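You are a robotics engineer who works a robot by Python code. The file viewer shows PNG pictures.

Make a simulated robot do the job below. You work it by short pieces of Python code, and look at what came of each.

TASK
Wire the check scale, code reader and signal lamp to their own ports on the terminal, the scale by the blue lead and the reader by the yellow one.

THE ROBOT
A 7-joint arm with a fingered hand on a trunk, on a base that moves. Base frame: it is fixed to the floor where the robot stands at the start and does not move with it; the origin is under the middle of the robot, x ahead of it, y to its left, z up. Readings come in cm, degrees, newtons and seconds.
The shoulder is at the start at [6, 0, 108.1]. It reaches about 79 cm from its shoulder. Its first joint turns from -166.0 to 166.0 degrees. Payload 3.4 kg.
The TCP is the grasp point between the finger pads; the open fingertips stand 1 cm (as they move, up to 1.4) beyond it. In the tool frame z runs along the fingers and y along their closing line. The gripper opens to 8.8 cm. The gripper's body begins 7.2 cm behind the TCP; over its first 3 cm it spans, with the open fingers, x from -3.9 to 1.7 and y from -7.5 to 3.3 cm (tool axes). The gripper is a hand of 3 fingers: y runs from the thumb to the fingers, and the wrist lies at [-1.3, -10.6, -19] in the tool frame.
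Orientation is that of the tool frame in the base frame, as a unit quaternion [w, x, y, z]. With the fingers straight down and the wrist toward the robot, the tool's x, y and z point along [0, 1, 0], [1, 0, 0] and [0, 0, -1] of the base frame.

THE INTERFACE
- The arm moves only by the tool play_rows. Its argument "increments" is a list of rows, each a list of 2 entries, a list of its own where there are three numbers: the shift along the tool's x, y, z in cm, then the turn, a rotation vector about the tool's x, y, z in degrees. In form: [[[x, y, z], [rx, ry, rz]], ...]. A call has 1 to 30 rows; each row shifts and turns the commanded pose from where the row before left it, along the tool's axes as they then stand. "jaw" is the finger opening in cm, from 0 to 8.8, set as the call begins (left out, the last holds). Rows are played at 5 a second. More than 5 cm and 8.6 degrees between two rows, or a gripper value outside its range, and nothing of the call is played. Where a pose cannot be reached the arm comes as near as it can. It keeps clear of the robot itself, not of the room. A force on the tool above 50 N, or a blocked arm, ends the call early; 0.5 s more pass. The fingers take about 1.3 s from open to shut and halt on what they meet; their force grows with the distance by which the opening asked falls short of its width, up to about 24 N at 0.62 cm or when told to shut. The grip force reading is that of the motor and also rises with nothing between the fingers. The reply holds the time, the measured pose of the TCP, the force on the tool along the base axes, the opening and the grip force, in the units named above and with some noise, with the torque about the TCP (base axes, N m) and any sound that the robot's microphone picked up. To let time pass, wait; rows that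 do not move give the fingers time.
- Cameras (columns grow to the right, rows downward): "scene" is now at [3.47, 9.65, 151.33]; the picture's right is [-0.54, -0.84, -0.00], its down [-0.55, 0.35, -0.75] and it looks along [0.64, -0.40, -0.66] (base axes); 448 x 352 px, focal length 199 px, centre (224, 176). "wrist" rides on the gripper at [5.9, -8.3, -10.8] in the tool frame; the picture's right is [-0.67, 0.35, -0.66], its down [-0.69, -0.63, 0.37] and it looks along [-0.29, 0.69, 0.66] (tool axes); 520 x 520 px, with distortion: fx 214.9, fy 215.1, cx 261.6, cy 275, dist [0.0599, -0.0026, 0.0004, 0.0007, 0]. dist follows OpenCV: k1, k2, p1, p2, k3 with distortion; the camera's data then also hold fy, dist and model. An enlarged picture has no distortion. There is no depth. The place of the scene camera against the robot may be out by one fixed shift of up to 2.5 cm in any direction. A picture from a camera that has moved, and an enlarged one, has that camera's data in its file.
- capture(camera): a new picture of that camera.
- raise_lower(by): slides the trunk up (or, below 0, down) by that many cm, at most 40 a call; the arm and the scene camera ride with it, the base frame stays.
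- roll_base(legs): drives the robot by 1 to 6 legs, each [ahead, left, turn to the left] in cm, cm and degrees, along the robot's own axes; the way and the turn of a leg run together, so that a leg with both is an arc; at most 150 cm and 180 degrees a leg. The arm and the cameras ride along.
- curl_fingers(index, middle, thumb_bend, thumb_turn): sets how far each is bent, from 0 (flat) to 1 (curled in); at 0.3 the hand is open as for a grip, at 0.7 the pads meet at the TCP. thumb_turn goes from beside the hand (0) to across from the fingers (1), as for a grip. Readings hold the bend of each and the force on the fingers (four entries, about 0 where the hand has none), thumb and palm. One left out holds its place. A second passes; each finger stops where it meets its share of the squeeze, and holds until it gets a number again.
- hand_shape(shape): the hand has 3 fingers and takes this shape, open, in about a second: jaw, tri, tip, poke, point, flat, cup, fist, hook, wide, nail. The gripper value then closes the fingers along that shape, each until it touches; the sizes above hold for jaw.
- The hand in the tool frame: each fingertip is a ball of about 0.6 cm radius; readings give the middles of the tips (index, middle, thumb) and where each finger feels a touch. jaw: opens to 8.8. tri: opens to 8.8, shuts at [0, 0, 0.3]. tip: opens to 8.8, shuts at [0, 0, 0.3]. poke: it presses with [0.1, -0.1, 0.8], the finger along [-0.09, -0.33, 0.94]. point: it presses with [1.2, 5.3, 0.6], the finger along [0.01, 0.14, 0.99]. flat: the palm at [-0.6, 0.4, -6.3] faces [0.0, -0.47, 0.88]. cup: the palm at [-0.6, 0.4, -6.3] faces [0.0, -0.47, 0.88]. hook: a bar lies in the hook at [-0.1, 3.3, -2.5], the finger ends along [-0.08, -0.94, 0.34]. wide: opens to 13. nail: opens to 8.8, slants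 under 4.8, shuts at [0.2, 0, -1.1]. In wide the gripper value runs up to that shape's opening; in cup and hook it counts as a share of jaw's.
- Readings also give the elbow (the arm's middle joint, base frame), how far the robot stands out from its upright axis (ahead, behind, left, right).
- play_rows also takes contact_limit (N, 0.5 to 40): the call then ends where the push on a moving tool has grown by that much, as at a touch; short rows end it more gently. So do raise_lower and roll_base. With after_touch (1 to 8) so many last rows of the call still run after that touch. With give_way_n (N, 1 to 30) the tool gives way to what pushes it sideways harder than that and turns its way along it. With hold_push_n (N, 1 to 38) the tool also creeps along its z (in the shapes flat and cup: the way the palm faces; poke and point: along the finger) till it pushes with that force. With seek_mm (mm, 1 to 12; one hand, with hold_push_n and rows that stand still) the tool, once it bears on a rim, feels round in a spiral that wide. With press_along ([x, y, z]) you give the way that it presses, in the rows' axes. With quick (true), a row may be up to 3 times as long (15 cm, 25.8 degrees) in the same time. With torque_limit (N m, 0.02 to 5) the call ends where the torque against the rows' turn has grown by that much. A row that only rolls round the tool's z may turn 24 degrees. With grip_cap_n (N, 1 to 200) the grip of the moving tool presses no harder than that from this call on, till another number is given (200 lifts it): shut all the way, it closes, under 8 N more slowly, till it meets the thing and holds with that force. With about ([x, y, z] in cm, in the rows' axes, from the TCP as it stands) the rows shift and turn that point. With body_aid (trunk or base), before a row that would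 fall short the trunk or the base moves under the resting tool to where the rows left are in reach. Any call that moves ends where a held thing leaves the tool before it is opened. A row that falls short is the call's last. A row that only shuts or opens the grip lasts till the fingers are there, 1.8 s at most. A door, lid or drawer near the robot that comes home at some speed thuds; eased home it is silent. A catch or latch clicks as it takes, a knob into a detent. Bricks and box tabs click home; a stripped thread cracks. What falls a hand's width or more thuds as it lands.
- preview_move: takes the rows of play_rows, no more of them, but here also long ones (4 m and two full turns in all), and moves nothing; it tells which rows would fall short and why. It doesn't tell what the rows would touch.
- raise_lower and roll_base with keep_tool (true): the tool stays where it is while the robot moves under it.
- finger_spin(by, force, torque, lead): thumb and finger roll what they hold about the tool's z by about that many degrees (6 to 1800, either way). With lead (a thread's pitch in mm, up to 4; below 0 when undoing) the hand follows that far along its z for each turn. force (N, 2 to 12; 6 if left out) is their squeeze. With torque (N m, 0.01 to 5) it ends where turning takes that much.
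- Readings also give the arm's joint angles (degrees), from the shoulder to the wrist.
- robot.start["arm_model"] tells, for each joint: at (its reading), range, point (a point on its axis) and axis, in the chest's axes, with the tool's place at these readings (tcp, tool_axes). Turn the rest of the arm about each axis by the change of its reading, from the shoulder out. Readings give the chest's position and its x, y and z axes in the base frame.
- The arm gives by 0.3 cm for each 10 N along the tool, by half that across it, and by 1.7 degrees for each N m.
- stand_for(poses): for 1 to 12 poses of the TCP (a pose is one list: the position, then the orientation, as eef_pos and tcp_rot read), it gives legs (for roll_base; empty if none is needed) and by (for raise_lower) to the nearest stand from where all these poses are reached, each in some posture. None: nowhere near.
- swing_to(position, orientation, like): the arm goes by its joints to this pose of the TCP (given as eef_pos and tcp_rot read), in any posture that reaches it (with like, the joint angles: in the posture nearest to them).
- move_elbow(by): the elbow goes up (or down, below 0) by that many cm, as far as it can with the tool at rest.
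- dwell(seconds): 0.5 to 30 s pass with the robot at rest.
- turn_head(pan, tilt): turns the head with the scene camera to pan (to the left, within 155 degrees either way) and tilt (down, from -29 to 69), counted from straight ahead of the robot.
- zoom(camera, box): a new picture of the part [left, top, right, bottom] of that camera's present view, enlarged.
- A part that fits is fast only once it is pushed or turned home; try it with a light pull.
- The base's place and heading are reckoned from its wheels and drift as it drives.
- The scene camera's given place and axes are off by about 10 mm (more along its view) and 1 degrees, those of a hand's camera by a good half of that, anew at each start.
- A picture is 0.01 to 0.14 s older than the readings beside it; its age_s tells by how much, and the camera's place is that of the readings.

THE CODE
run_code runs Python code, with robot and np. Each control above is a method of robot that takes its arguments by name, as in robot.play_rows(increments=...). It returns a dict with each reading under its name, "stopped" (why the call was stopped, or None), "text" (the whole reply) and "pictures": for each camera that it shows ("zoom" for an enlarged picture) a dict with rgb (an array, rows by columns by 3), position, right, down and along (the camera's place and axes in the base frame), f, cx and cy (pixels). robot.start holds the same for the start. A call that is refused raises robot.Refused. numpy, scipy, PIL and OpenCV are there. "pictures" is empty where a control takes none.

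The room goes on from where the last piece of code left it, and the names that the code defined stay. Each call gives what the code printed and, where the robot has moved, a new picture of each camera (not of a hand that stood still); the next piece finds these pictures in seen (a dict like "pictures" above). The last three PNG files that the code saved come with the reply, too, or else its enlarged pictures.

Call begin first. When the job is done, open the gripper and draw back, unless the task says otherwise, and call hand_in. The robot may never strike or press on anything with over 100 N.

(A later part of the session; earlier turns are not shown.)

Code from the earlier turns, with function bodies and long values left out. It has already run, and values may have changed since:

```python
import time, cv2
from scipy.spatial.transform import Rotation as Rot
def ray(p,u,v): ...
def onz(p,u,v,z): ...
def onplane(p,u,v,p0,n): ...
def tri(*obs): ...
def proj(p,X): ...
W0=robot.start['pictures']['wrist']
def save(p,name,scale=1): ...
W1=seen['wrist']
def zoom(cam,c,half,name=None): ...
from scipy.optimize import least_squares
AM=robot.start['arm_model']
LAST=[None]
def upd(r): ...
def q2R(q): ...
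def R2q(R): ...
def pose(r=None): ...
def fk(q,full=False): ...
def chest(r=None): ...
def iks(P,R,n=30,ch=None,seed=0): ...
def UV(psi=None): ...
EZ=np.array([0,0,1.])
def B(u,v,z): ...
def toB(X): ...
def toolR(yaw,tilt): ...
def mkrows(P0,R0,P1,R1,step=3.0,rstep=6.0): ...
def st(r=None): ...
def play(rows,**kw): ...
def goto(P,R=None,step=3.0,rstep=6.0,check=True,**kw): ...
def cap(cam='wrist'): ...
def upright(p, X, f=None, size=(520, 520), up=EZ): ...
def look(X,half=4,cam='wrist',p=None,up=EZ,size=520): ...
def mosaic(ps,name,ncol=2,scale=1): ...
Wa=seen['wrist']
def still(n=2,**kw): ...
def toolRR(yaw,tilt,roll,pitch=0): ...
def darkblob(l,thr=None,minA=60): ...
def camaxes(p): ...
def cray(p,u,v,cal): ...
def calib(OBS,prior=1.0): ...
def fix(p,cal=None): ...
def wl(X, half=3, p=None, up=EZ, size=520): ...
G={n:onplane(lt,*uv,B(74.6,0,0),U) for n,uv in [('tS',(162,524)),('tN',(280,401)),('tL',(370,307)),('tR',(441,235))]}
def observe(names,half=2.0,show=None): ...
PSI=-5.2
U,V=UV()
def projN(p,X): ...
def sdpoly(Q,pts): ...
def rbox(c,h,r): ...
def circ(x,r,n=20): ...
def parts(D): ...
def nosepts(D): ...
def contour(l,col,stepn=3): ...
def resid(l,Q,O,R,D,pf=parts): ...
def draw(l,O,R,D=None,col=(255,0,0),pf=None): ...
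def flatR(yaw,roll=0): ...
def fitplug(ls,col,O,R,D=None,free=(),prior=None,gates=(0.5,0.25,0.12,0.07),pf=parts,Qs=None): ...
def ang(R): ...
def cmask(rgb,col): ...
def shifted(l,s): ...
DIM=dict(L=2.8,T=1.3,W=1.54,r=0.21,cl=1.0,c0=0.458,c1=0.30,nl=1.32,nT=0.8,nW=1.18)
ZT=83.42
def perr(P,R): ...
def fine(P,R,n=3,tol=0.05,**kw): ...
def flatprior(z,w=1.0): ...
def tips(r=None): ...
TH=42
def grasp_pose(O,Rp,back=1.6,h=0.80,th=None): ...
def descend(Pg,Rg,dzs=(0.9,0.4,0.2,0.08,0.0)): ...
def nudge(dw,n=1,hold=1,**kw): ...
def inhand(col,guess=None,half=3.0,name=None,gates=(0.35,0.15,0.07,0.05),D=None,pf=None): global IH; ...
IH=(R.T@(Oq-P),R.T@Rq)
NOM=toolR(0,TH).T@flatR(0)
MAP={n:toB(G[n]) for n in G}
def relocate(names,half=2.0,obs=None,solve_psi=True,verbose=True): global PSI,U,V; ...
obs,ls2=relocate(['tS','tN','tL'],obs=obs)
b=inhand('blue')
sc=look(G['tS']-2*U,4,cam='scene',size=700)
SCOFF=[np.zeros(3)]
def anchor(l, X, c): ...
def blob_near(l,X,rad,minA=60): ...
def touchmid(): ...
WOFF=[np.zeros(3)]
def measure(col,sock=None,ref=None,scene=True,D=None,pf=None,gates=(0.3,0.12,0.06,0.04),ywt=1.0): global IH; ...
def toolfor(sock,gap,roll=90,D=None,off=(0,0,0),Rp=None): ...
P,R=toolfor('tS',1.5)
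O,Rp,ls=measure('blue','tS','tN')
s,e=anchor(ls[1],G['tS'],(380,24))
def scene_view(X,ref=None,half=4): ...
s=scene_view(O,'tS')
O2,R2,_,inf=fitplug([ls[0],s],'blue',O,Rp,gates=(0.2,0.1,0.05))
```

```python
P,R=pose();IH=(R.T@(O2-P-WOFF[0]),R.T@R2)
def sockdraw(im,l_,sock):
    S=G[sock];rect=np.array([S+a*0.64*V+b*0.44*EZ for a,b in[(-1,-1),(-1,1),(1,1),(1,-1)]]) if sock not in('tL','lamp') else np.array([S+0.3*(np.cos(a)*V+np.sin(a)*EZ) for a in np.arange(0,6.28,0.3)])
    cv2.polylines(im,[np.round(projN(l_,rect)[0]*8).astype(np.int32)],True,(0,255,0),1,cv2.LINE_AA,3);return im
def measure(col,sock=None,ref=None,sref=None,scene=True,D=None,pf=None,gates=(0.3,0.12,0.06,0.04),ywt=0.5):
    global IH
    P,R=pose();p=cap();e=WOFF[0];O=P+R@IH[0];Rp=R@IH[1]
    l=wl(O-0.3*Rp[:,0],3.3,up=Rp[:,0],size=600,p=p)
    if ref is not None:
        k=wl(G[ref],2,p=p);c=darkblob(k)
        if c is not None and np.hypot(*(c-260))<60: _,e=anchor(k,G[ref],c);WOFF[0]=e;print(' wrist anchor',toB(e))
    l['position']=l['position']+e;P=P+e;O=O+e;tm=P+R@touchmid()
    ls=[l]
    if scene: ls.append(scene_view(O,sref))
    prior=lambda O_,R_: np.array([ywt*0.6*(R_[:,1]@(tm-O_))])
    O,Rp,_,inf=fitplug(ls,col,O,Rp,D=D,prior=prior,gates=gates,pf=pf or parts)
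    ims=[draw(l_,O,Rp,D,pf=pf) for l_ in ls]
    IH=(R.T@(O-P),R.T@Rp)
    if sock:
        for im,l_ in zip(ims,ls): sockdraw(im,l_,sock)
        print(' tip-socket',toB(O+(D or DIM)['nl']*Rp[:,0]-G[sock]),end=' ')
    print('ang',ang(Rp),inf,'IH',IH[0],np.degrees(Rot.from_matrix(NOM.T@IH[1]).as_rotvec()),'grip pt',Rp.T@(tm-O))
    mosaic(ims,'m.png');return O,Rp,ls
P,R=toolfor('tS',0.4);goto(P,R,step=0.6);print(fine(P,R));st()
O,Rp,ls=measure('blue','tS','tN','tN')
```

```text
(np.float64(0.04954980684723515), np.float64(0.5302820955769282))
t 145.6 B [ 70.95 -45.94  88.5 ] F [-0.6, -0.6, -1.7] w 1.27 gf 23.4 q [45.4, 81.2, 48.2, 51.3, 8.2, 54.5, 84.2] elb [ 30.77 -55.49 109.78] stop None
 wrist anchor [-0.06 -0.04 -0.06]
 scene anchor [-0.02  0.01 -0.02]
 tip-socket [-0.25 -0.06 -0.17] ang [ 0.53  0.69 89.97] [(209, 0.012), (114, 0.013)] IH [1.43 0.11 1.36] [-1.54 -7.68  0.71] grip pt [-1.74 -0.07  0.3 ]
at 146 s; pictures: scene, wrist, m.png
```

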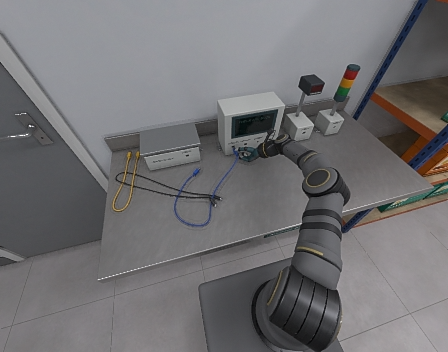

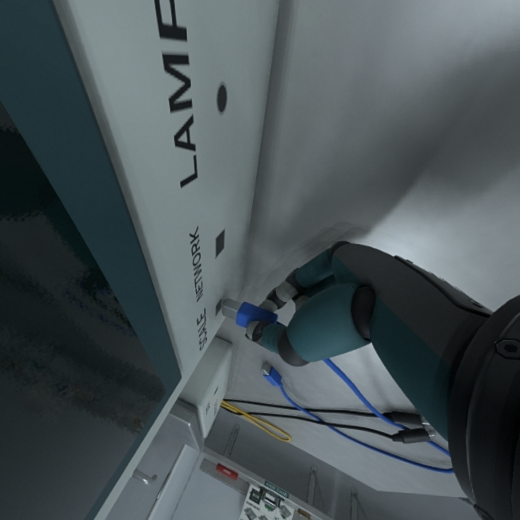

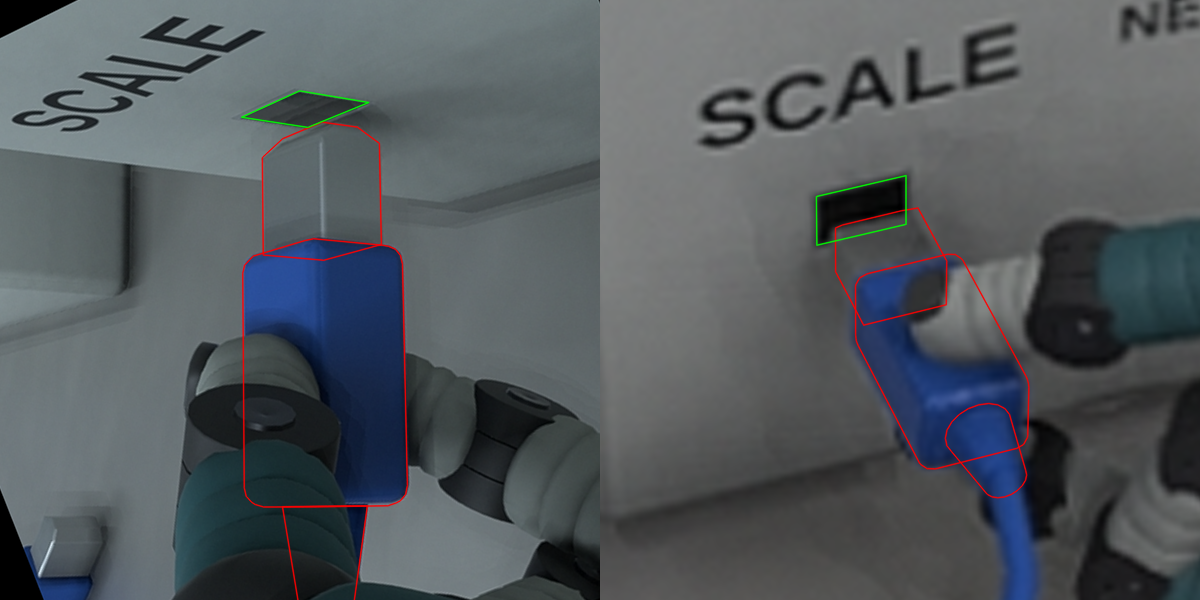

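```python
P_,R_=pose(robot.start);MO=R_.T@(W0['position']-P_);MR=R_.T@camaxes(W0)
def pose_from_cam(p):
    R=camaxes(p)@MR.T;u_,_,vt=np.linalg.svd(R);R=u_@vt;return p['position']-R@MO,R
p=cap();print(toB(pose_from_cam(p)[0]),toB(pose()[0]))
nudge(B(-0.1,0.06,0.17),hold=3);st()
p=cap();print(toB(pose_from_cam(p)[0]),toB(pose()[0]))
O,Rp,ls=measure('blue','tS','tN','tN')
p=cap();print(toB(pose_from_cam(p)[0]),toB(pose()[0]))
```

```text
[ 71.03 -45.93  88.56] [ 70.95 -45.94  88.5 ]
t 146.5 B [ 70.96 -45.74  88.64] F [-0.1, 0.5, 0.0] w 1.27 gf 24.2 q [45.6, 80.8, 48.2, 52.1, 8.3, 54.1, 84.3] elb [ 30.58 -55.6  110.25] stop None
[ 70.87 -45.82  88.55] [ 70.96 -45.74  88.64]
 wrist anchor [0.13 0.01 0.08]
 scene anchor [-0.02  0.01 -0.03]
 tip-socket [-0.22  0.09 -0.03] ang [ 0.38  0.99 88.58] [(198, 0.012), (90, 0.017)] IH [1.34 0.26 1.19] [-2.84 -7.73  0.86] grip pt [-1.62  0.1   0.18]
[ 70.87 -45.82  88.55] [ 70.96 -45.74  88.64]
at 147 s; pictures: scene, wrist, m.png
```

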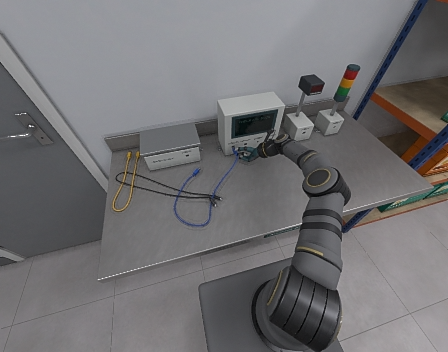

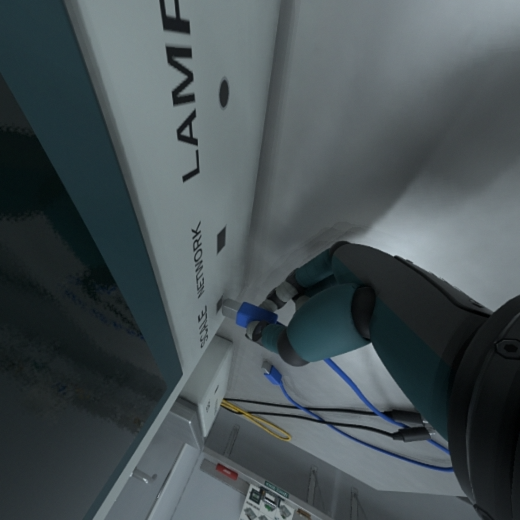

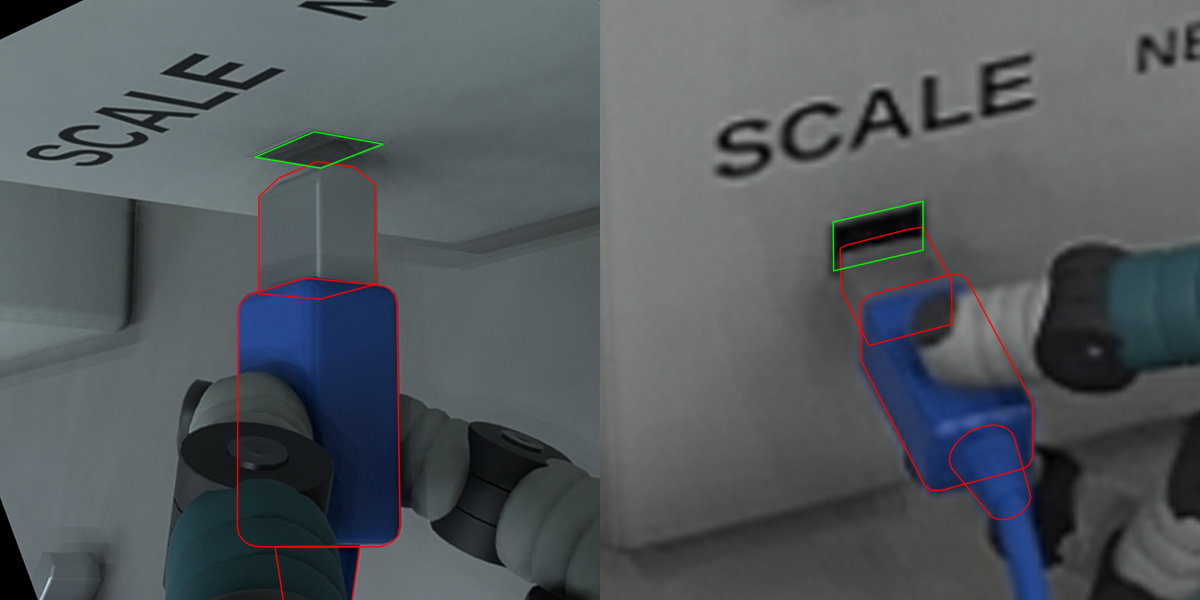

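```python
def push(dist,step=0.15,flim=8,verbose=True,dirw=None):
    d=U if dirw is None else dirw;n=int(round(dist/step));tot=0
    for i in range(n):
        r=nudge(d*step,hold=2);tot+=step
        F=toB(np.array(r.get('mean force',r['ft_force'])))
        if verbose: print(round(tot,2),toB(pose()[0]),F,r['finger forces'],r['width'],[l for l in r['text'].split('\n') if 'sound' in l or 'hear' in l])
        if -F@toB(d)>flim or r['stopped']: break
    return r
nudge(B(0,-0.05,0.02))
r=push(1.2,0.2,flim=6)
O,Rp,ls=measure('blue','tS','tN','tN')
```

```text
0.2 [ 71.24 -45.82  88.59] [-0.34  0.41 -0.22] [21.0, 0.1, 0.0, 0.0, 20.8, 0.0] 1.27 []
0.4 [ 71.39 -45.89  88.75] [-0.21  0.21 -0.38] [20.9, 0.1, 0.0, 0.0, 20.8, 0.0] 1.27 []
0.6 [ 71.44 -45.91  88.62] [-1.39 -0.17  0.4 ] [21.0, 0.1, 0.0, 0.0, 21.3, 0.0] 1.27 []
0.8 [ 71.57 -45.93  88.58] [-3.68  0.64 -0.66] [21.2, 0.1, 0.1, 0.0, 20.8, 0.0] 1.25 []
1.0 [ 71.69 -45.94  88.57] [-5.84  0.15  0.16] [20.2, 0.0, 0.0, 0.1, 20.4, 0.1] 1.2 []
1.2 [ 72.04 -45.89  88.55] [-5.43 -0.16 -0.25] [20.4, 0.0, 0.0, 0.1, 20.3, 0.0] 1.2 []
 wrist anchor [0.06 0.02 0.04]
 tip-socket [ 0.65 -0.06  0.07] ang [ 1.47  1.75 86.74] [(200, 0.014), (127, 0.019)] IH [1.24 0.05 1.09] [-4.74 -6.75  1.59] grip pt [-1.51 -0.13  0.1 ]
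at 152 s; pictures: scene, wrist, m.png
```

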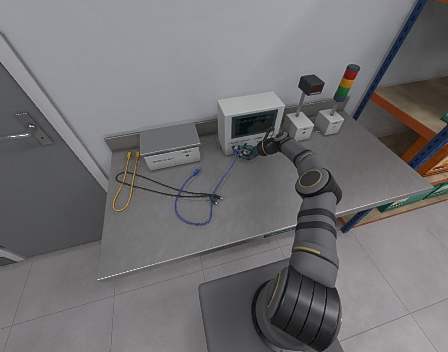

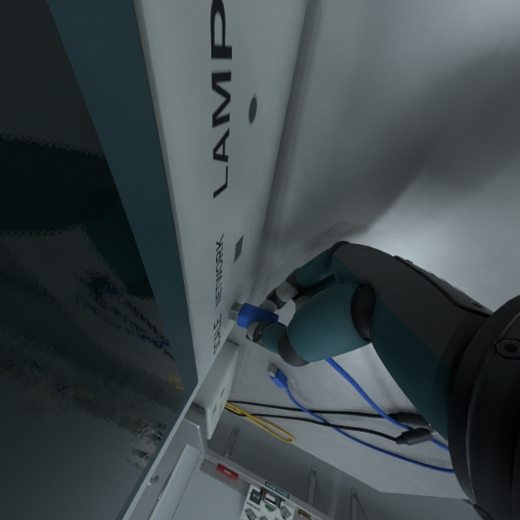

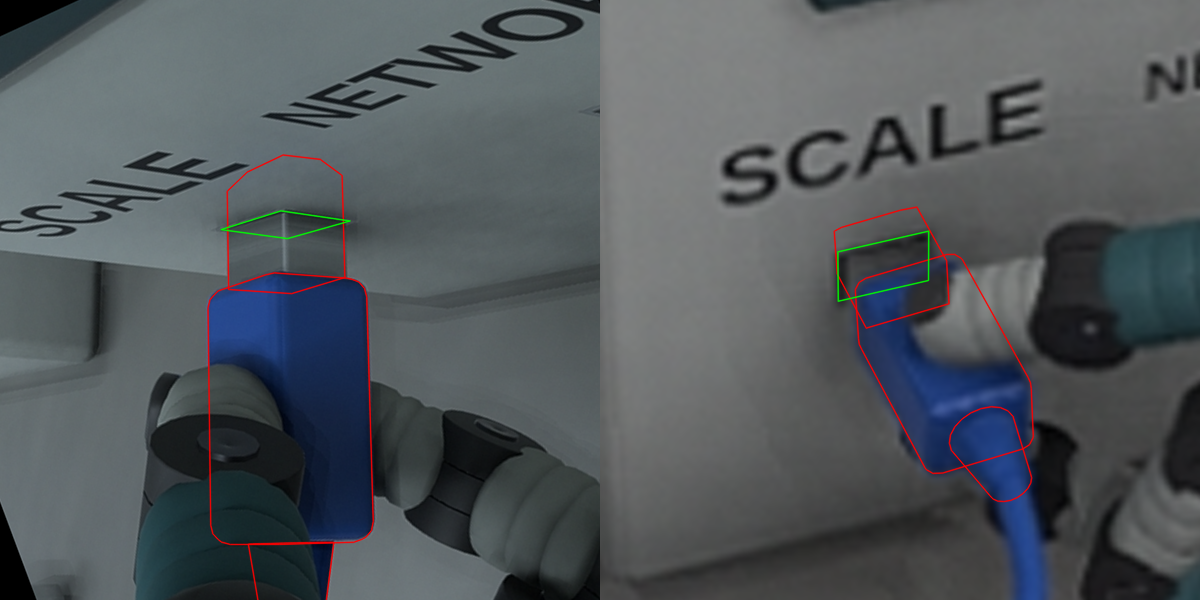

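```python
r=push(1.35,0.15,flim=12)
print(r['text'])
O,Rp,ls=measure('blue','tS','tN')
```

```text
0.15 [ 71.96 -46.1   88.62] [-6.63  0.22 -0.77] [20.7, 0.1, 0.1, 0.1, 20.0, 0.0] 1.2 []
0.3 [ 72.01 -46.09  88.6 ] [-8.25  0.08  0.46] [20.7, 0.0, 0.1, 0.0, 21.2, 0.1] 1.22 []
0.45 [ 72.16 -45.96  88.63] [-10.65  -0.17  -0.08] [21.2, 0.0, 0.0, 0.0, 21.3, 0.0] 1.22 []
0.6 [ 72.34 -46.09  88.67] [-12.85   0.01   0.62] [20.9, 0.0, 0.1, 0.1, 22.1, 0.1] 1.22 []
t: 154.9
eef_pos: [67.71, -52.65, 88.67]
tcp_rot: [0.674, -0.658, 0.24, -0.233]
ft_force: [-13.1, 0.5, -0.5]
mean force: [-12.79, 1.21, 0.62]
torque: [-0.02, 0.04, 0.01]
width: 1.22
gripper_force: 24.0
shape: tip
bend: [0.67, 1.0, 0.66, 1.0]
finger forces: [20.9, 0.0, 0.1, 0.1, 22.1, 0.1]
fingertips: [[0.13, 1.12, 0.18], [-0.63, -0.22, -4.93], [-0.01, -0.9, 0.09]]
touch: [[-0.03, 0.76, 0.14], -, [-0.04, -0.5, 0.08]]
joint angles: [40.6, 84.4, 47.3, 41.3, 8.1, 59.1, 85.5]
elbow: [26.66, -56.47, 108.19]
joints allow a turn about the tool's z of: [0.0, -70.0]
trunk travel left (down, up): [-55.6, 3.4]
robot x, y, heading: [0.76, -38.56, -6.0]
stands out: [68.6, 27.7, 27.7, 28.5]
chest position: [1.06, -38.72, 108.15]
chest axes: [[0.9947, -0.103, 0.0016], [0.103, 0.9947, 0.0], [-0.0016, 0.0002, 1.0]]
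head pan, tilt: [-15.0, 50.0]
 wrist anchor [ 0.19 -0.1  -0.03]
 tip-socket [ 0.88 -0.03  0.09] ang [ 1.09  2.53 87.07] [(217, 0.014), (92, 0.019)] IH [0.89 0.11 1.27] [-4.49 -7.21  2.46] grip pt [-1.42  0.01  0.42]
at 155 s; pictures: scene, wrist, m.png
```

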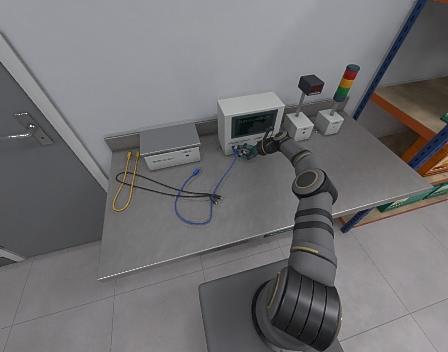

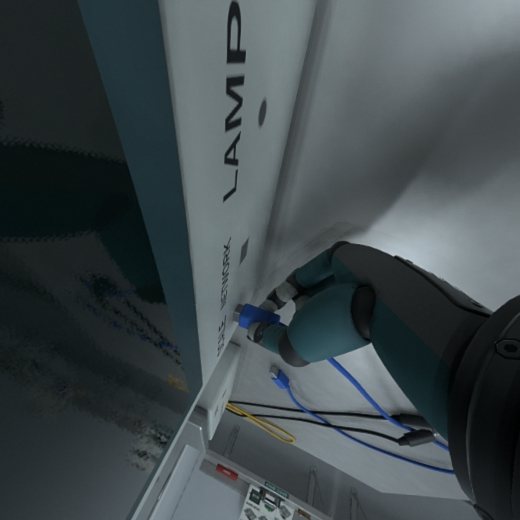

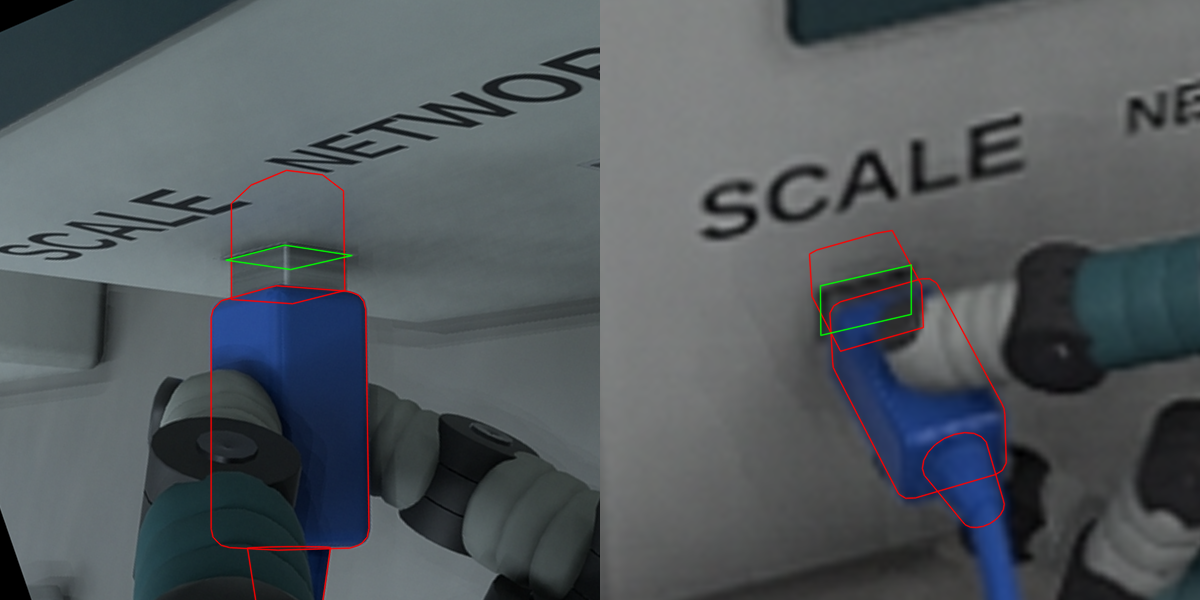

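```python
def extra(r):
    known=('t:','eef_pos','tcp_rot','ft_force','mean force','torque','width','gripper_force','shape','bend','finger forces','fingertips','touch','joint','elbow','trunk','robot x','stands out','chest','head pan')
    return [l for l in r['text'].split('\n') if not l.startswith(known)]
def push(dist,step=0.15,flim=8,verbose=True,dirw=None):
    d=U if dirw is None else dirw;n=int(round(dist/step));tot=0
    for i in range(n):
        r=nudge(d*step,hold=2);tot+=step
        F=toB(np.array(r.get('mean force',r['ft_force'])))
        if verbose: print(round(tot,2),toB(pose()[0]),F,r['torque'],r['finger forces'][0],r['finger forces'][4],r['width'],r['joint angles'][3],extra(r))
        if -F@toB(d)>flim or r['stopped']: break
    return r
r=push(0.75,0.15,flim=19)
O,Rp,ls=measure('blue','tS','tN')
```

```text
0.15 [ 72.44 -46.13  88.53] [-14.5    0.13   0.49] [-0.06, 0.03, 0.02] 20.9 21.8 1.22 40.5 []
0.3 [ 72.68 -45.95  88.69] [-12.21   0.35  -0.09] [0.02, 0.03, 0.0] 21.2 21.3 1.22 38.9 ['heard: snap']
0.45 [ 72.75 -46.08  88.6 ] [-14.09  -0.1    0.67] [-0.02, 0.06, -0.01] 20.7 22.1 1.22 37.5 []
0.6 [ 72.79 -46.06  88.61] [-16.31   0.81   1.56] [-0.01, 0.03, 0.03] 19.4 20.8 1.17 36.7 []
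0.75 [ 72.97 -46.    88.58] [-16.     0.49   1.75] [0.06, 0.12, 0.02] 20.4 22.0 1.18 34.8 []
 tip-socket [ 1.63 -0.06 -0.06] ang [ 0.09  1.52 88.37] [(205, 0.013), (55, 0.015)] IH [1.04 0.13 1.25] [-3.25 -8.28  1.58] grip pt [-1.59  0.04  0.31]
at 159 s; pictures: scene, wrist, m.png
```

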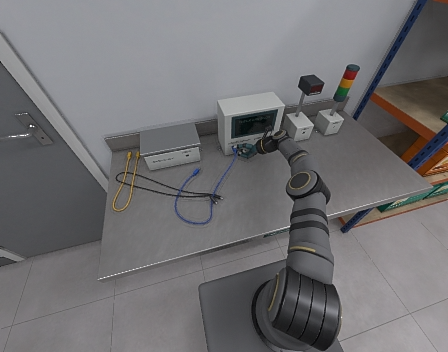

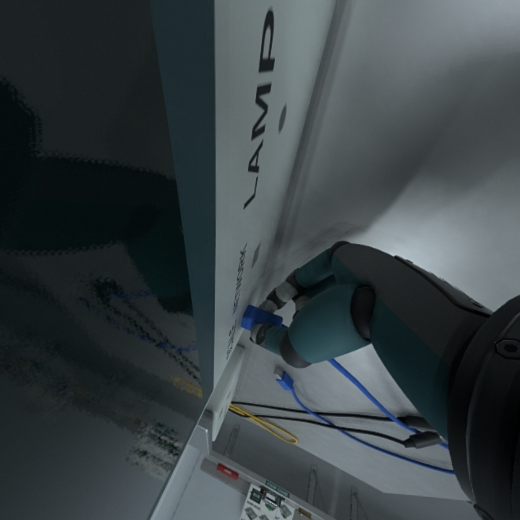

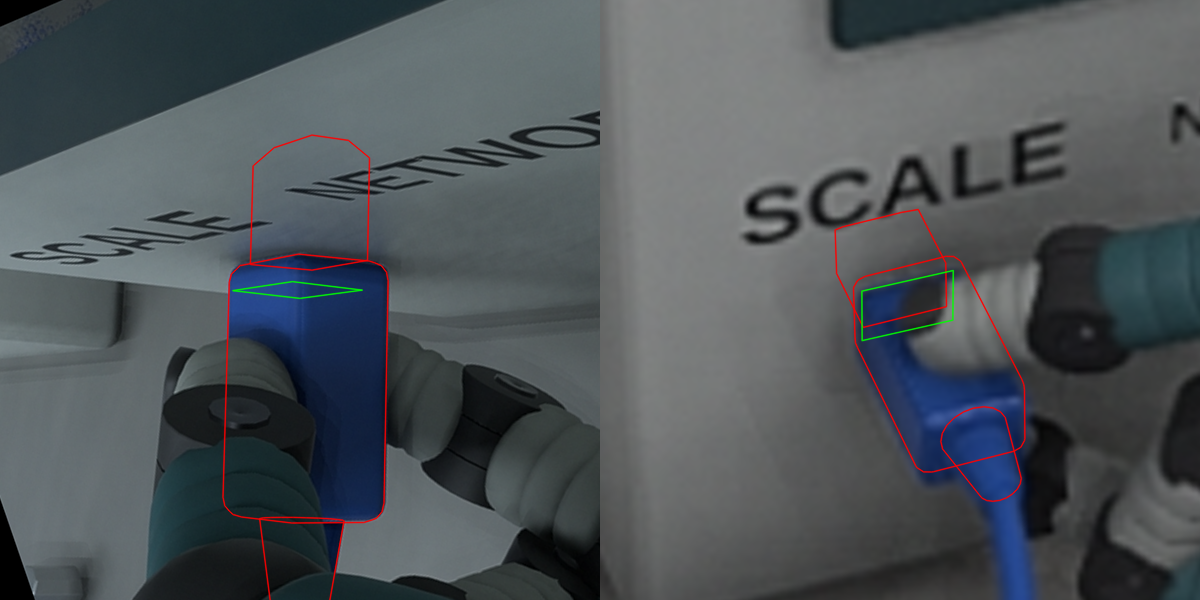

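```python
def unload(pull=1.5):
    for i in range(12):
        r=nudge(-0.15*U,hold=2);F=toB(np.array(r['mean force']));print(' back',toB(pose()[0]),F,extra(r))
        if F[0]>pull: break
    r=nudge(0.12*U,hold=2);print(toB(np.array(r['mean force'])))
unload()
r=still(6,jaw=2.3);print(r['finger forces'],r['mean force'],r['width'],r.get('touch'))
P,R=pose()
r=nudge(-2.5*R[:,2],4,contact_limit=4);st();print(r['finger forces'])
l=wl(G['tS']-1.2*U,3,up=U,size=600);s=scene_view(G['tS']-1.2*U)
mosaic([l,s],'a.png')
```

```text
back [ 72.94 -45.98  88.59] [-12.23  -0.04   0.24] []
 back [ 72.85 -45.88  88.68] [-10.7    0.58   1.08] []
 back [ 72.81 -45.86  88.7 ] [-8.15  0.07 -0.54] []
 back [ 72.76 -45.97  88.52] [-3.48  1.04  0.85] []
 back [ 72.74 -45.97  88.53] [-1.96  1.08  1.99] []
 back [ 72.71 -45.91  88.68] [ 1.09 -0.08  1.74] []
 back [ 72.52 -45.89  88.72] [4.31 0.18 2.13] []
[2.12 0.01 1.9 ]
[0.0, 0.1, 0.0, 0.0, 0.0, 0.0] [0.47, -0.3, 0.45] 2.29 None
t 168.4 B [ 71.21 -48.03  88.53] F [0.2, -0.6, -0.7] w 2.29 gf 0.1 q [43.9, 83.4, 47.0, 43.8, 8.7, 59.6, 83.7] elb [ 31.25 -54.84 108.71] stop None
[0.0, 0.0, 0.0, 0.0, 0.0, 0.1]
at 168 s; pictures: scene, wrist, a.png
```

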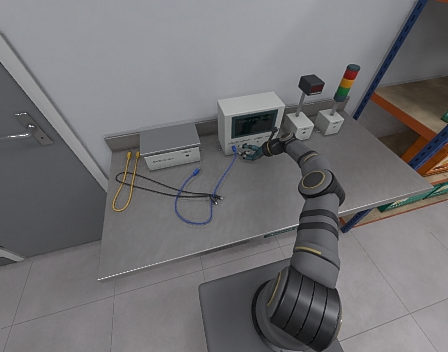

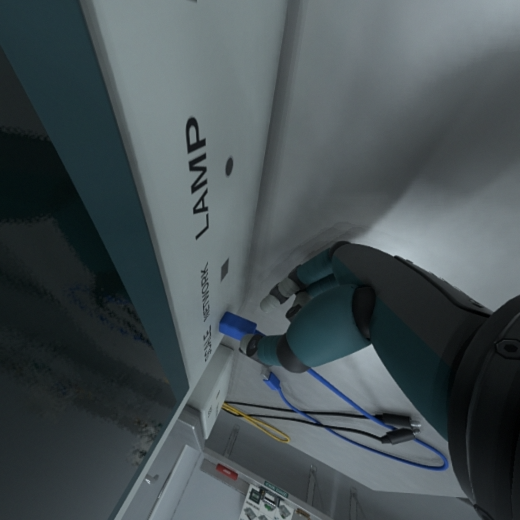

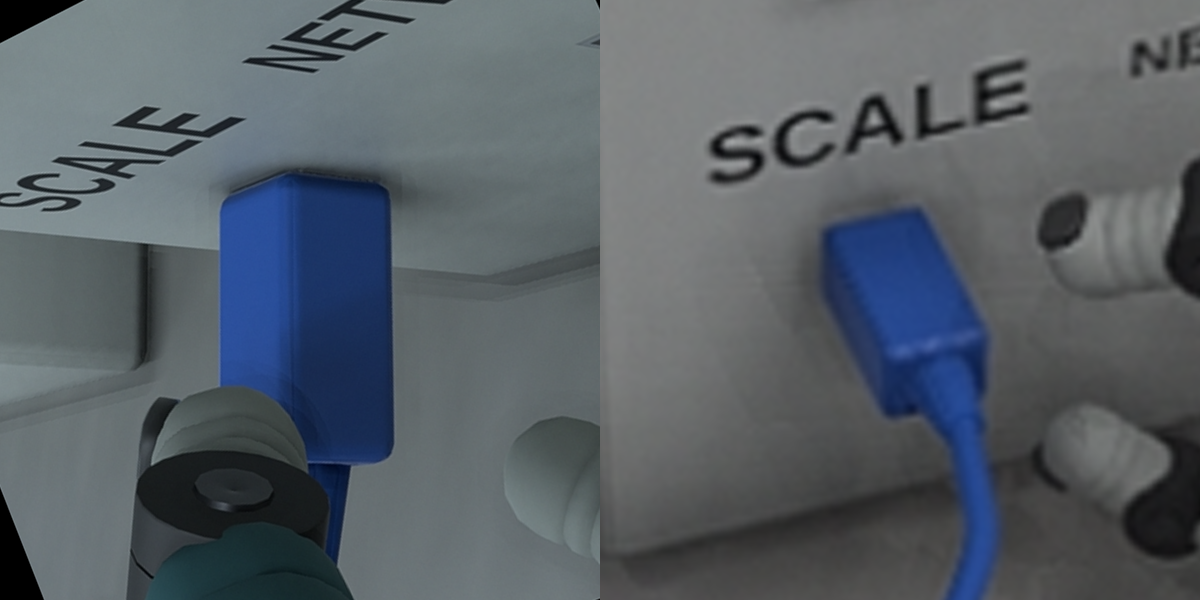

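```python
P,R=pose();nudge(-2.0*R[:,2],2)
goto(B(65,-48,95),toolRR(0,TH,80),step=2)
goto(B(62,-44,95),toolRR(0,TH,0));st()
r=upd(robot.roll_base(legs=[[0,13,0]]));st();print(r['robot x, y, heading'])
goto(B(62,-27,93),toolRR(0,TH,0));still(2)
obs,ls=relocate(['scale','tS','tN','tL'][:1]+['tN','tL','tR'])
l=wl(B(66,-27,84.2),5,up=U,size=700)
mosaic(ls,'b.png',4,0.4);save(l,'a.png')
```

```text
t 174.9 B [ 62.01 -44.12  95.11] F [0.1, 0.6, 0.4] w 2.29 gf 0.1 q [-52.6, 40.6, -52.5, 112.0, -51.1, 19.3, 165.7] elb [ 24.68 -25.49 126.64] stop None
t 176.5 B [ 62.09 -30.85  95.  ] F [-0.1, 0.3, 0.5] w 2.29 gf 0.0 q [-52.7, 40.6, -52.6, 112.1, -51.2, 19.3, 165.8] elb [ 24.63 -12.6  126.68] stop None
[2.69, -25.6, -6.0]
reloc [-0.1   0.02  0.05  0.14] res [0.01 0.01 0.   0.02] PSI -5.23 {'scale': array([ 74.22, -24.75,  88.6 ]), 'tN': array([ 74.25, -51.75,  88.58]), 'tL': array([ 74.24, -57.75,  88.6 ]), 'tR': array([ 74.24, -63.76,  88.61])}
at 178 s; pictures: scene, wrist, b.png, a.png
```

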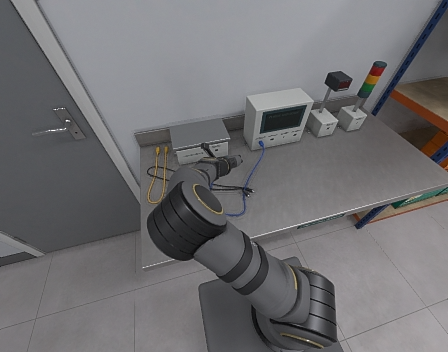

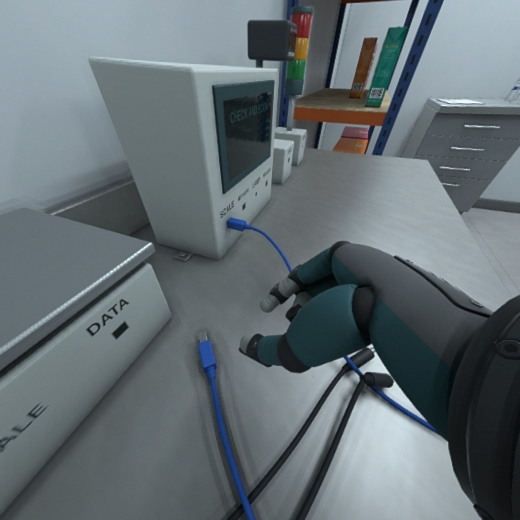

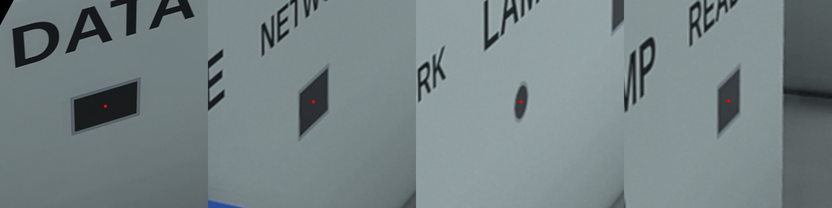

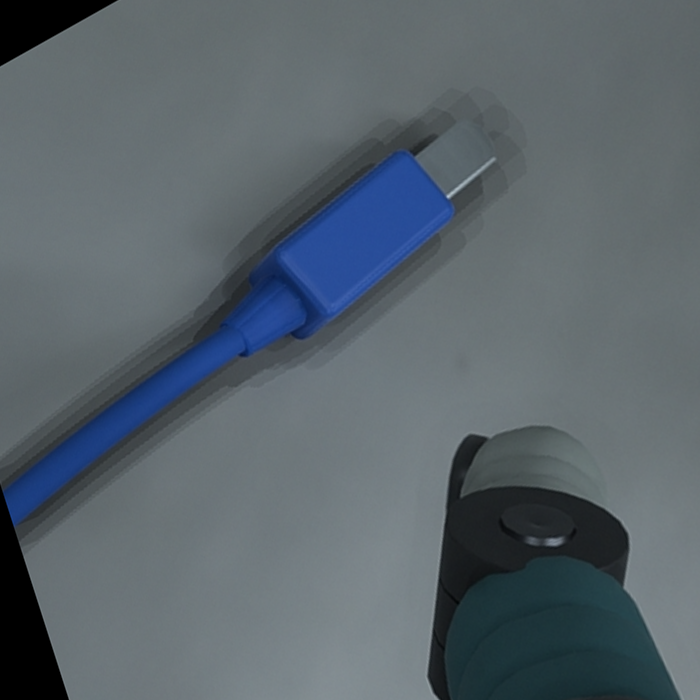

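```python
def guessplug(l,front,rear,h=1.54):
    a=onz(l,*front,ZT+h);b=onz(l,*rear,ZT+h);d=toB(a-b);yaw=np.degrees(np.arctan2(d[1],d[0]))
    a[2]=ZT+h/2;return a,yaw
O0,yw=guessplug(l,(430,178),(305,285))
Ob,Rb,_,inf=fitplug([l],'blue',O0,flatR(yw),prior=flatprior(ZT+0.77),gates=(0.3,0.12,0.06));print(toB(Ob),ang(Rb),inf)
def mkcam(pos,pan,tilt):
    a,t=np.radians([pan,tilt]);al=np.array([np.cos(t)*np.cos(a),np.cos(t)*np.sin(a),-np.sin(t)]);rt=np.array([np.sin(a),-np.cos(a),0])
    return dict(position=np.array(pos),along=al,right=rt,down=np.cross(al,rt),f=199.1,cx=224,cy=176)
print('plate corner',tri((mkcam([0.9,15.79,146.82],0,69),309/1.4,272/1.4),(mkcam([-6.17,7.12,148.01],-90,60),173/1.4,483/1.4)))
print('edge',toB(onz(fix(Wa),0,437,ZT)),toB(onz(fix(Wa),180,518,ZT)),toB(onz(fix(W1),0,187,ZT)),toB(onz(fix(W1),215,348,ZT)))
print('robot',toB(np.array(LAST[0]['chest position'])))
def reach(P,R,du=0,dv=0,dz=0):
    c,C=chest();sh=c+C@np.array(AM['point'][1])+B(du,dv,dz)
    return np.linalg.norm(P+R@np.array([-1.3,-10.6,-19])-sh)
print([round(np.linalg.norm(fk([0,0,0,q,0,0,0],True)[2][5]-np.array(AM['point'][1])),1) for q in (2,10,20,30,40,50,60,80)])
Pg,Rg=grasp_pose(Ob,Rb,h=0.88)
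Pi,Ri=G['scale']-1.8*U,toolRR(7,TH,90)
for du,dv,dz in [(0,0,0),(2,0,0),(2,4,0),(3,5,0),(3,5,-4)]: print(du,dv,dz,round(reach(Pg,Rg,du,dv,dz),1),round(reach(Pi,Ri,du,dv,dz),1))
```

```text
[ 68.56 -28.04  84.19] [-46.89   0.15   0.11] [(170, 0.009)]
plate corner (array([15.71, 16.93, 93.  ]), [0.42, 0.42])
edge [ 33.5  -27.01  83.42] [ 33.46 -46.55  83.42] [ 33.4  -24.37  83.42] [ 33.45 -70.7   83.42]
robot [  4.93 -25.12 108.24]
[np.float64(57.2), np.float64(57.5), np.float64(57.4), np.float64(56.9), np.float64(56.0), np.float64(54.7), np.float64(52.9), np.float64(48.2)]
0 0 0 57.9 52.2
2 0 0 56.0 50.4
2 4 0 55.0 51.6
3 5 0 53.8 51.1
3 5 -4 53.2 50.5
at 178 s; pictures: none, as the robot has not moved
```

```python
CMD=[None,None]
def rpose(r=None):
    r=r or LAST[0];return np.array(r['eef_pos'],float),q2R(r['tcp_rot'])
def sync(n=4):
    Ps=[];Rs=[]
    for i in range(n):
        r=upd(robot.play_rows(increments=[[[0,0,0],[0,0,0]]]));P,R=rpose(r);Ps.append(P);Rs.append(R)
    CMD[0]=np.mean(Ps,0);CMD[1]=Rot.from_matrix(Rs).mean().as_matrix()
def pose(r=None):
    return rpose(r) if r is not None else (CMD[0].copy(),CMD[1].copy())
def play(rows,**kw):
    r=None
    for i in range(0,len(rows),30):
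        ch=rows[i:i+30];r=upd(robot.play_rows(increments=ch,**kw))
        if r['stopped']: print('STOPPED',r['stopped']);sync(3);LAST[0]['stopped']=None;return r
        for s,w in ch:
            CMD[0]=CMD[0]+CMD[1]@np.array(s);CMD[1]=CMD[1]@Rot.from_rotvec(np.radians(w)).as_matrix()
        P,R=rpose(r)
        if np.linalg.norm(P-CMD[0])>1.2: print('  measured pose far from commanded',toB(P-CMD[0]),extra(r));sync(3);return r
    return r
def goto(P,R=None,step=3.0,rstep=6.0,**kw):
    P0,R0=pose();R=R0 if R is None else R
    r=play(mkrows(P0,R0,np.array(P,float),R,step,rstep),**kw)
    P1,R1=rpose();e=np.linalg.norm(P1-P);a=np.degrees(np.linalg.norm(Rot.from_matrix(R1.T@R).as_rotvec()))
    if e>0.5 or a>1.5: print('  off by',round(e,2),'cm',round(a,1),'deg',extra(r))
    return r
def st(r=None):
    r=r or LAST[0];P,R=rpose(r)
    print('t',r['t'],'B',toB(P),'F',r['ft_force'],'w',r['width'],'q',r['joint angles'],'elb',toB(np.array(r['elbow'])),'stop',r['stopped'],extra(r))
def drive(legs,**kw):
    r=upd(robot.roll_base(legs=legs,**kw));print('base',r['robot x, y, heading'],toB(np.array(r['chest position'])),r['stopped'],extra(r));sync();return r
for n in G: G[n][2]=88.47
sync()
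goto(B(56,-30,94),toolR(-25,TH))
drive([[7,3,0]]);st()
goto(B(63,-26,93),toolR(-25,TH));still(2)
obs,ls=relocate(['scale','tN','tL','tR'])
for n in G: G[n][2]=88.47
l=wl(Ob-1.2*Rb[:,0],3.5,up=U,size=600)
Ob,Rb,_,inf=fitplug([l],'blue',Ob,Rb,prior=flatprior(ZT+0.77),gates=(0.5,0.25,0.12,0.06));print(toB(Ob),ang(Rb),inf)
Pg,Rg=grasp_pose(Ob,Rb,back=1.7,h=0.88)
goto(Pg+3*EZ,Rg,jaw=2.6);goto(Pg+1.8*EZ,Rg);still(2);st()
l2=wl(Ob-1.2*Rb[:,0],3.2,up=Rb[:,0],size=600)
Ob2,Rb2,_,inf=fitplug([l2],'blue',Ob,Rb,prior=flatprior(ZT+0.77),gates=(0.25,0.12,0.06));print(toB(Ob2),ang(Rb2),inf)
mosaic([draw(l,Ob,Rb),draw(l2,Ob2,Rb2)],'a.png')
```

```text
base [9.92, -23.22, -6.2] [ 11.97 -22.07 108.19] None []
t 183.3 B [ 63.04 -27.03  94.05] F [-0.4, 0.2, 0.5] w 2.29 q [-68.1, 53.4, -63.3, 109.6, -12.3, 40.4, 156.4] elb [ 29.25  -3.58 122.56] stop None []
reloc [ 0.05  0.04  0.15 -0.03] res [0.02 0.02 0.01 0.02] PSI -5.26 {'scale': array([ 74.28, -24.67,  88.62]), 'tN': array([ 74.31, -51.66,  88.6 ]), 'tL': array([ 74.3 , -57.67,  88.62]), 'tR': array([ 74.3 , -63.68,  88.63])}
[ 68.56 -28.    84.18] [-47.04   0.02  -0.78] [(219, 0.008)]
t 187.2 B [ 67.28 -26.55  86.45] F [-0.1, 0.0, -0.1] w 2.53 q [-46.7, 74.7, -52.3, 72.3, 0.7, 67.4, 166.2] elb [ 37.91  -5.69 112.96] stop None []
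[ 68.5  -27.93  84.17] [-47.27  -0.13  -0.29] [(182, 0.016)]
at 187 s; pictures: scene, wrist, a.png
```

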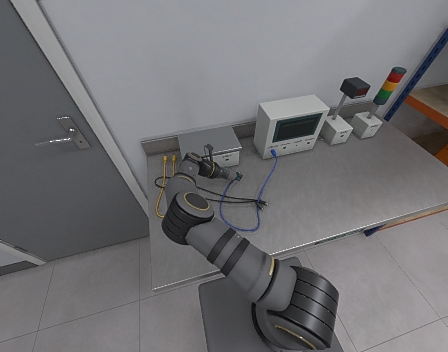

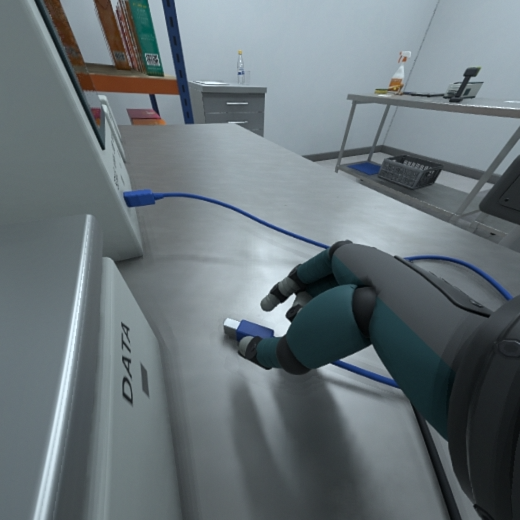

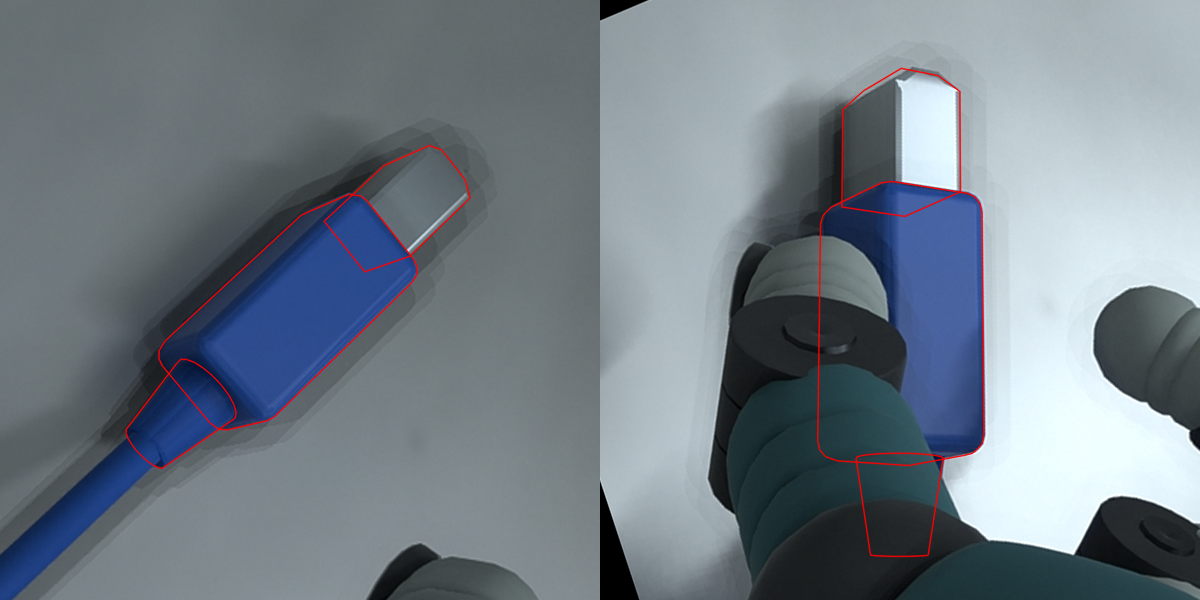

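```python
def tips(r=None):
    r=r or LAST[0];P,R=rpose(r);return np.array([toB(P+R@np.array(t)) for t in r['fingertips']])
def descend(Pg,Rg,dzs=(0.9,0.4,0.2,0.08,0.0,-0.07)):
    for dz in dzs:
        r=play(mkrows(*pose(),Pg+dz*EZ,Rg,0.6)+[[[0,0,0],[0,0,0]]]*2)
        print(dz,r.get('mean force'),r['finger forces'],tips()[:,2])
        if max(r['finger forces'])>0.6 or r['stopped'] or r['mean force'][2]>2:
            nudge(0.06*EZ);break
    return r
def grip(w0=1.7):
    r=still(4,jaw=w0);r=still(6,jaw=0);print('grip',r['fingertips'],r['finger forces'],r['width'],r['mean force'],r.get('touch'));return r
Pg,Rg=grasp_pose((Ob+Ob2)/2,Rb2,back=1.7,h=0.88)
descend(Pg,Rg);P,R=pose();IH=(R.T@((Ob+Ob2)/2-P),R.T@Rb2)
grip();nudge(3*EZ,4);WOFF[0]=np.zeros(3)
O,Rp,ls=measure('blue',scene=False,ywt=1)
goto(B(66,-25,91),toolRR(0,TH,0),step=1.5,rstep=4)
goto(B(67,-24.7,90.5),toolRR(0,TH,90),step=1.5,rstep=4);still(2);st()
O,Rp,ls=measure('blue','scale','scale',scene=False,ywt=1)
s=scene_view(G['scale']-3*U,half=6);save(sockdraw(draw(s,O,Rp),s,'scale'),'a.png')
```

```text
0.9 [-0.01, -0.03, -0.04] [0.1, 0.0, 0.0, 0.1, 0.0, 0.0] [85.28 87.92 85.25]
0.4 [-0.02, -0.24, 0.26] [0.1, 0.1, 0.0, 0.1, 0.1, 0.0] [84.81 87.45 84.78]
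0.2 [-0.21, 0.15, 0.04] [0.0, 0.1, 0.1, 0.0, 0.1, 0.1] [84.63 87.27 84.6 ]
0.08 [-0.08, -0.05, 0.34] [0.0, 0.0, 0.1, 0.0, 0.1, 0.0] [84.4  87.04 84.37]
0.0 [0.09, -0.25, 0.51] [0.1, 0.1, 0.0, 0.0, 1.1, 0.0] [84.42 87.05 84.4 ]
grip [[0.13, 0.76, 0.45], [-0.75, -0.17, -4.77], [-0.06, -1.04, 0.19]] [24.4, 0.0, 0.0, 0.0, 24.5, 0.0] 0.33 [0.23, 0.09, -0.04] [[0.08, 0.59, 0.41], None, [-0.07, -0.71, 0.27]]
ang [-44.6    0.01  -2.23] [(181, 0.013)] IH [ 1.12 -0.06  1.53] [-2.23 -0.07  2.66] grip pt [-1.53  0.05  0.15]
t 205.5 B [ 67.09 -24.74  90.53] F [0.9, 0.9, -0.6] w 0.32 q [73.6, 67.4, 61.7, 107.6, -3.2, 21.2, 94.8] elb [ 27.5  -45.38 116.65] stop None []
 wrist anchor [-0.06  0.02 -0.03]
 tip-socket [-4.01  0.51  2.1 ] ang [-2.32  3.66 89.19] [(193, 0.01)] IH [ 1.11 -0.02  1.77] [-0.88 -2.34  3.64] grip pt [-1.7   0.05  0.41]
at 206 s; pictures: scene, wrist, m.png, a.png
```

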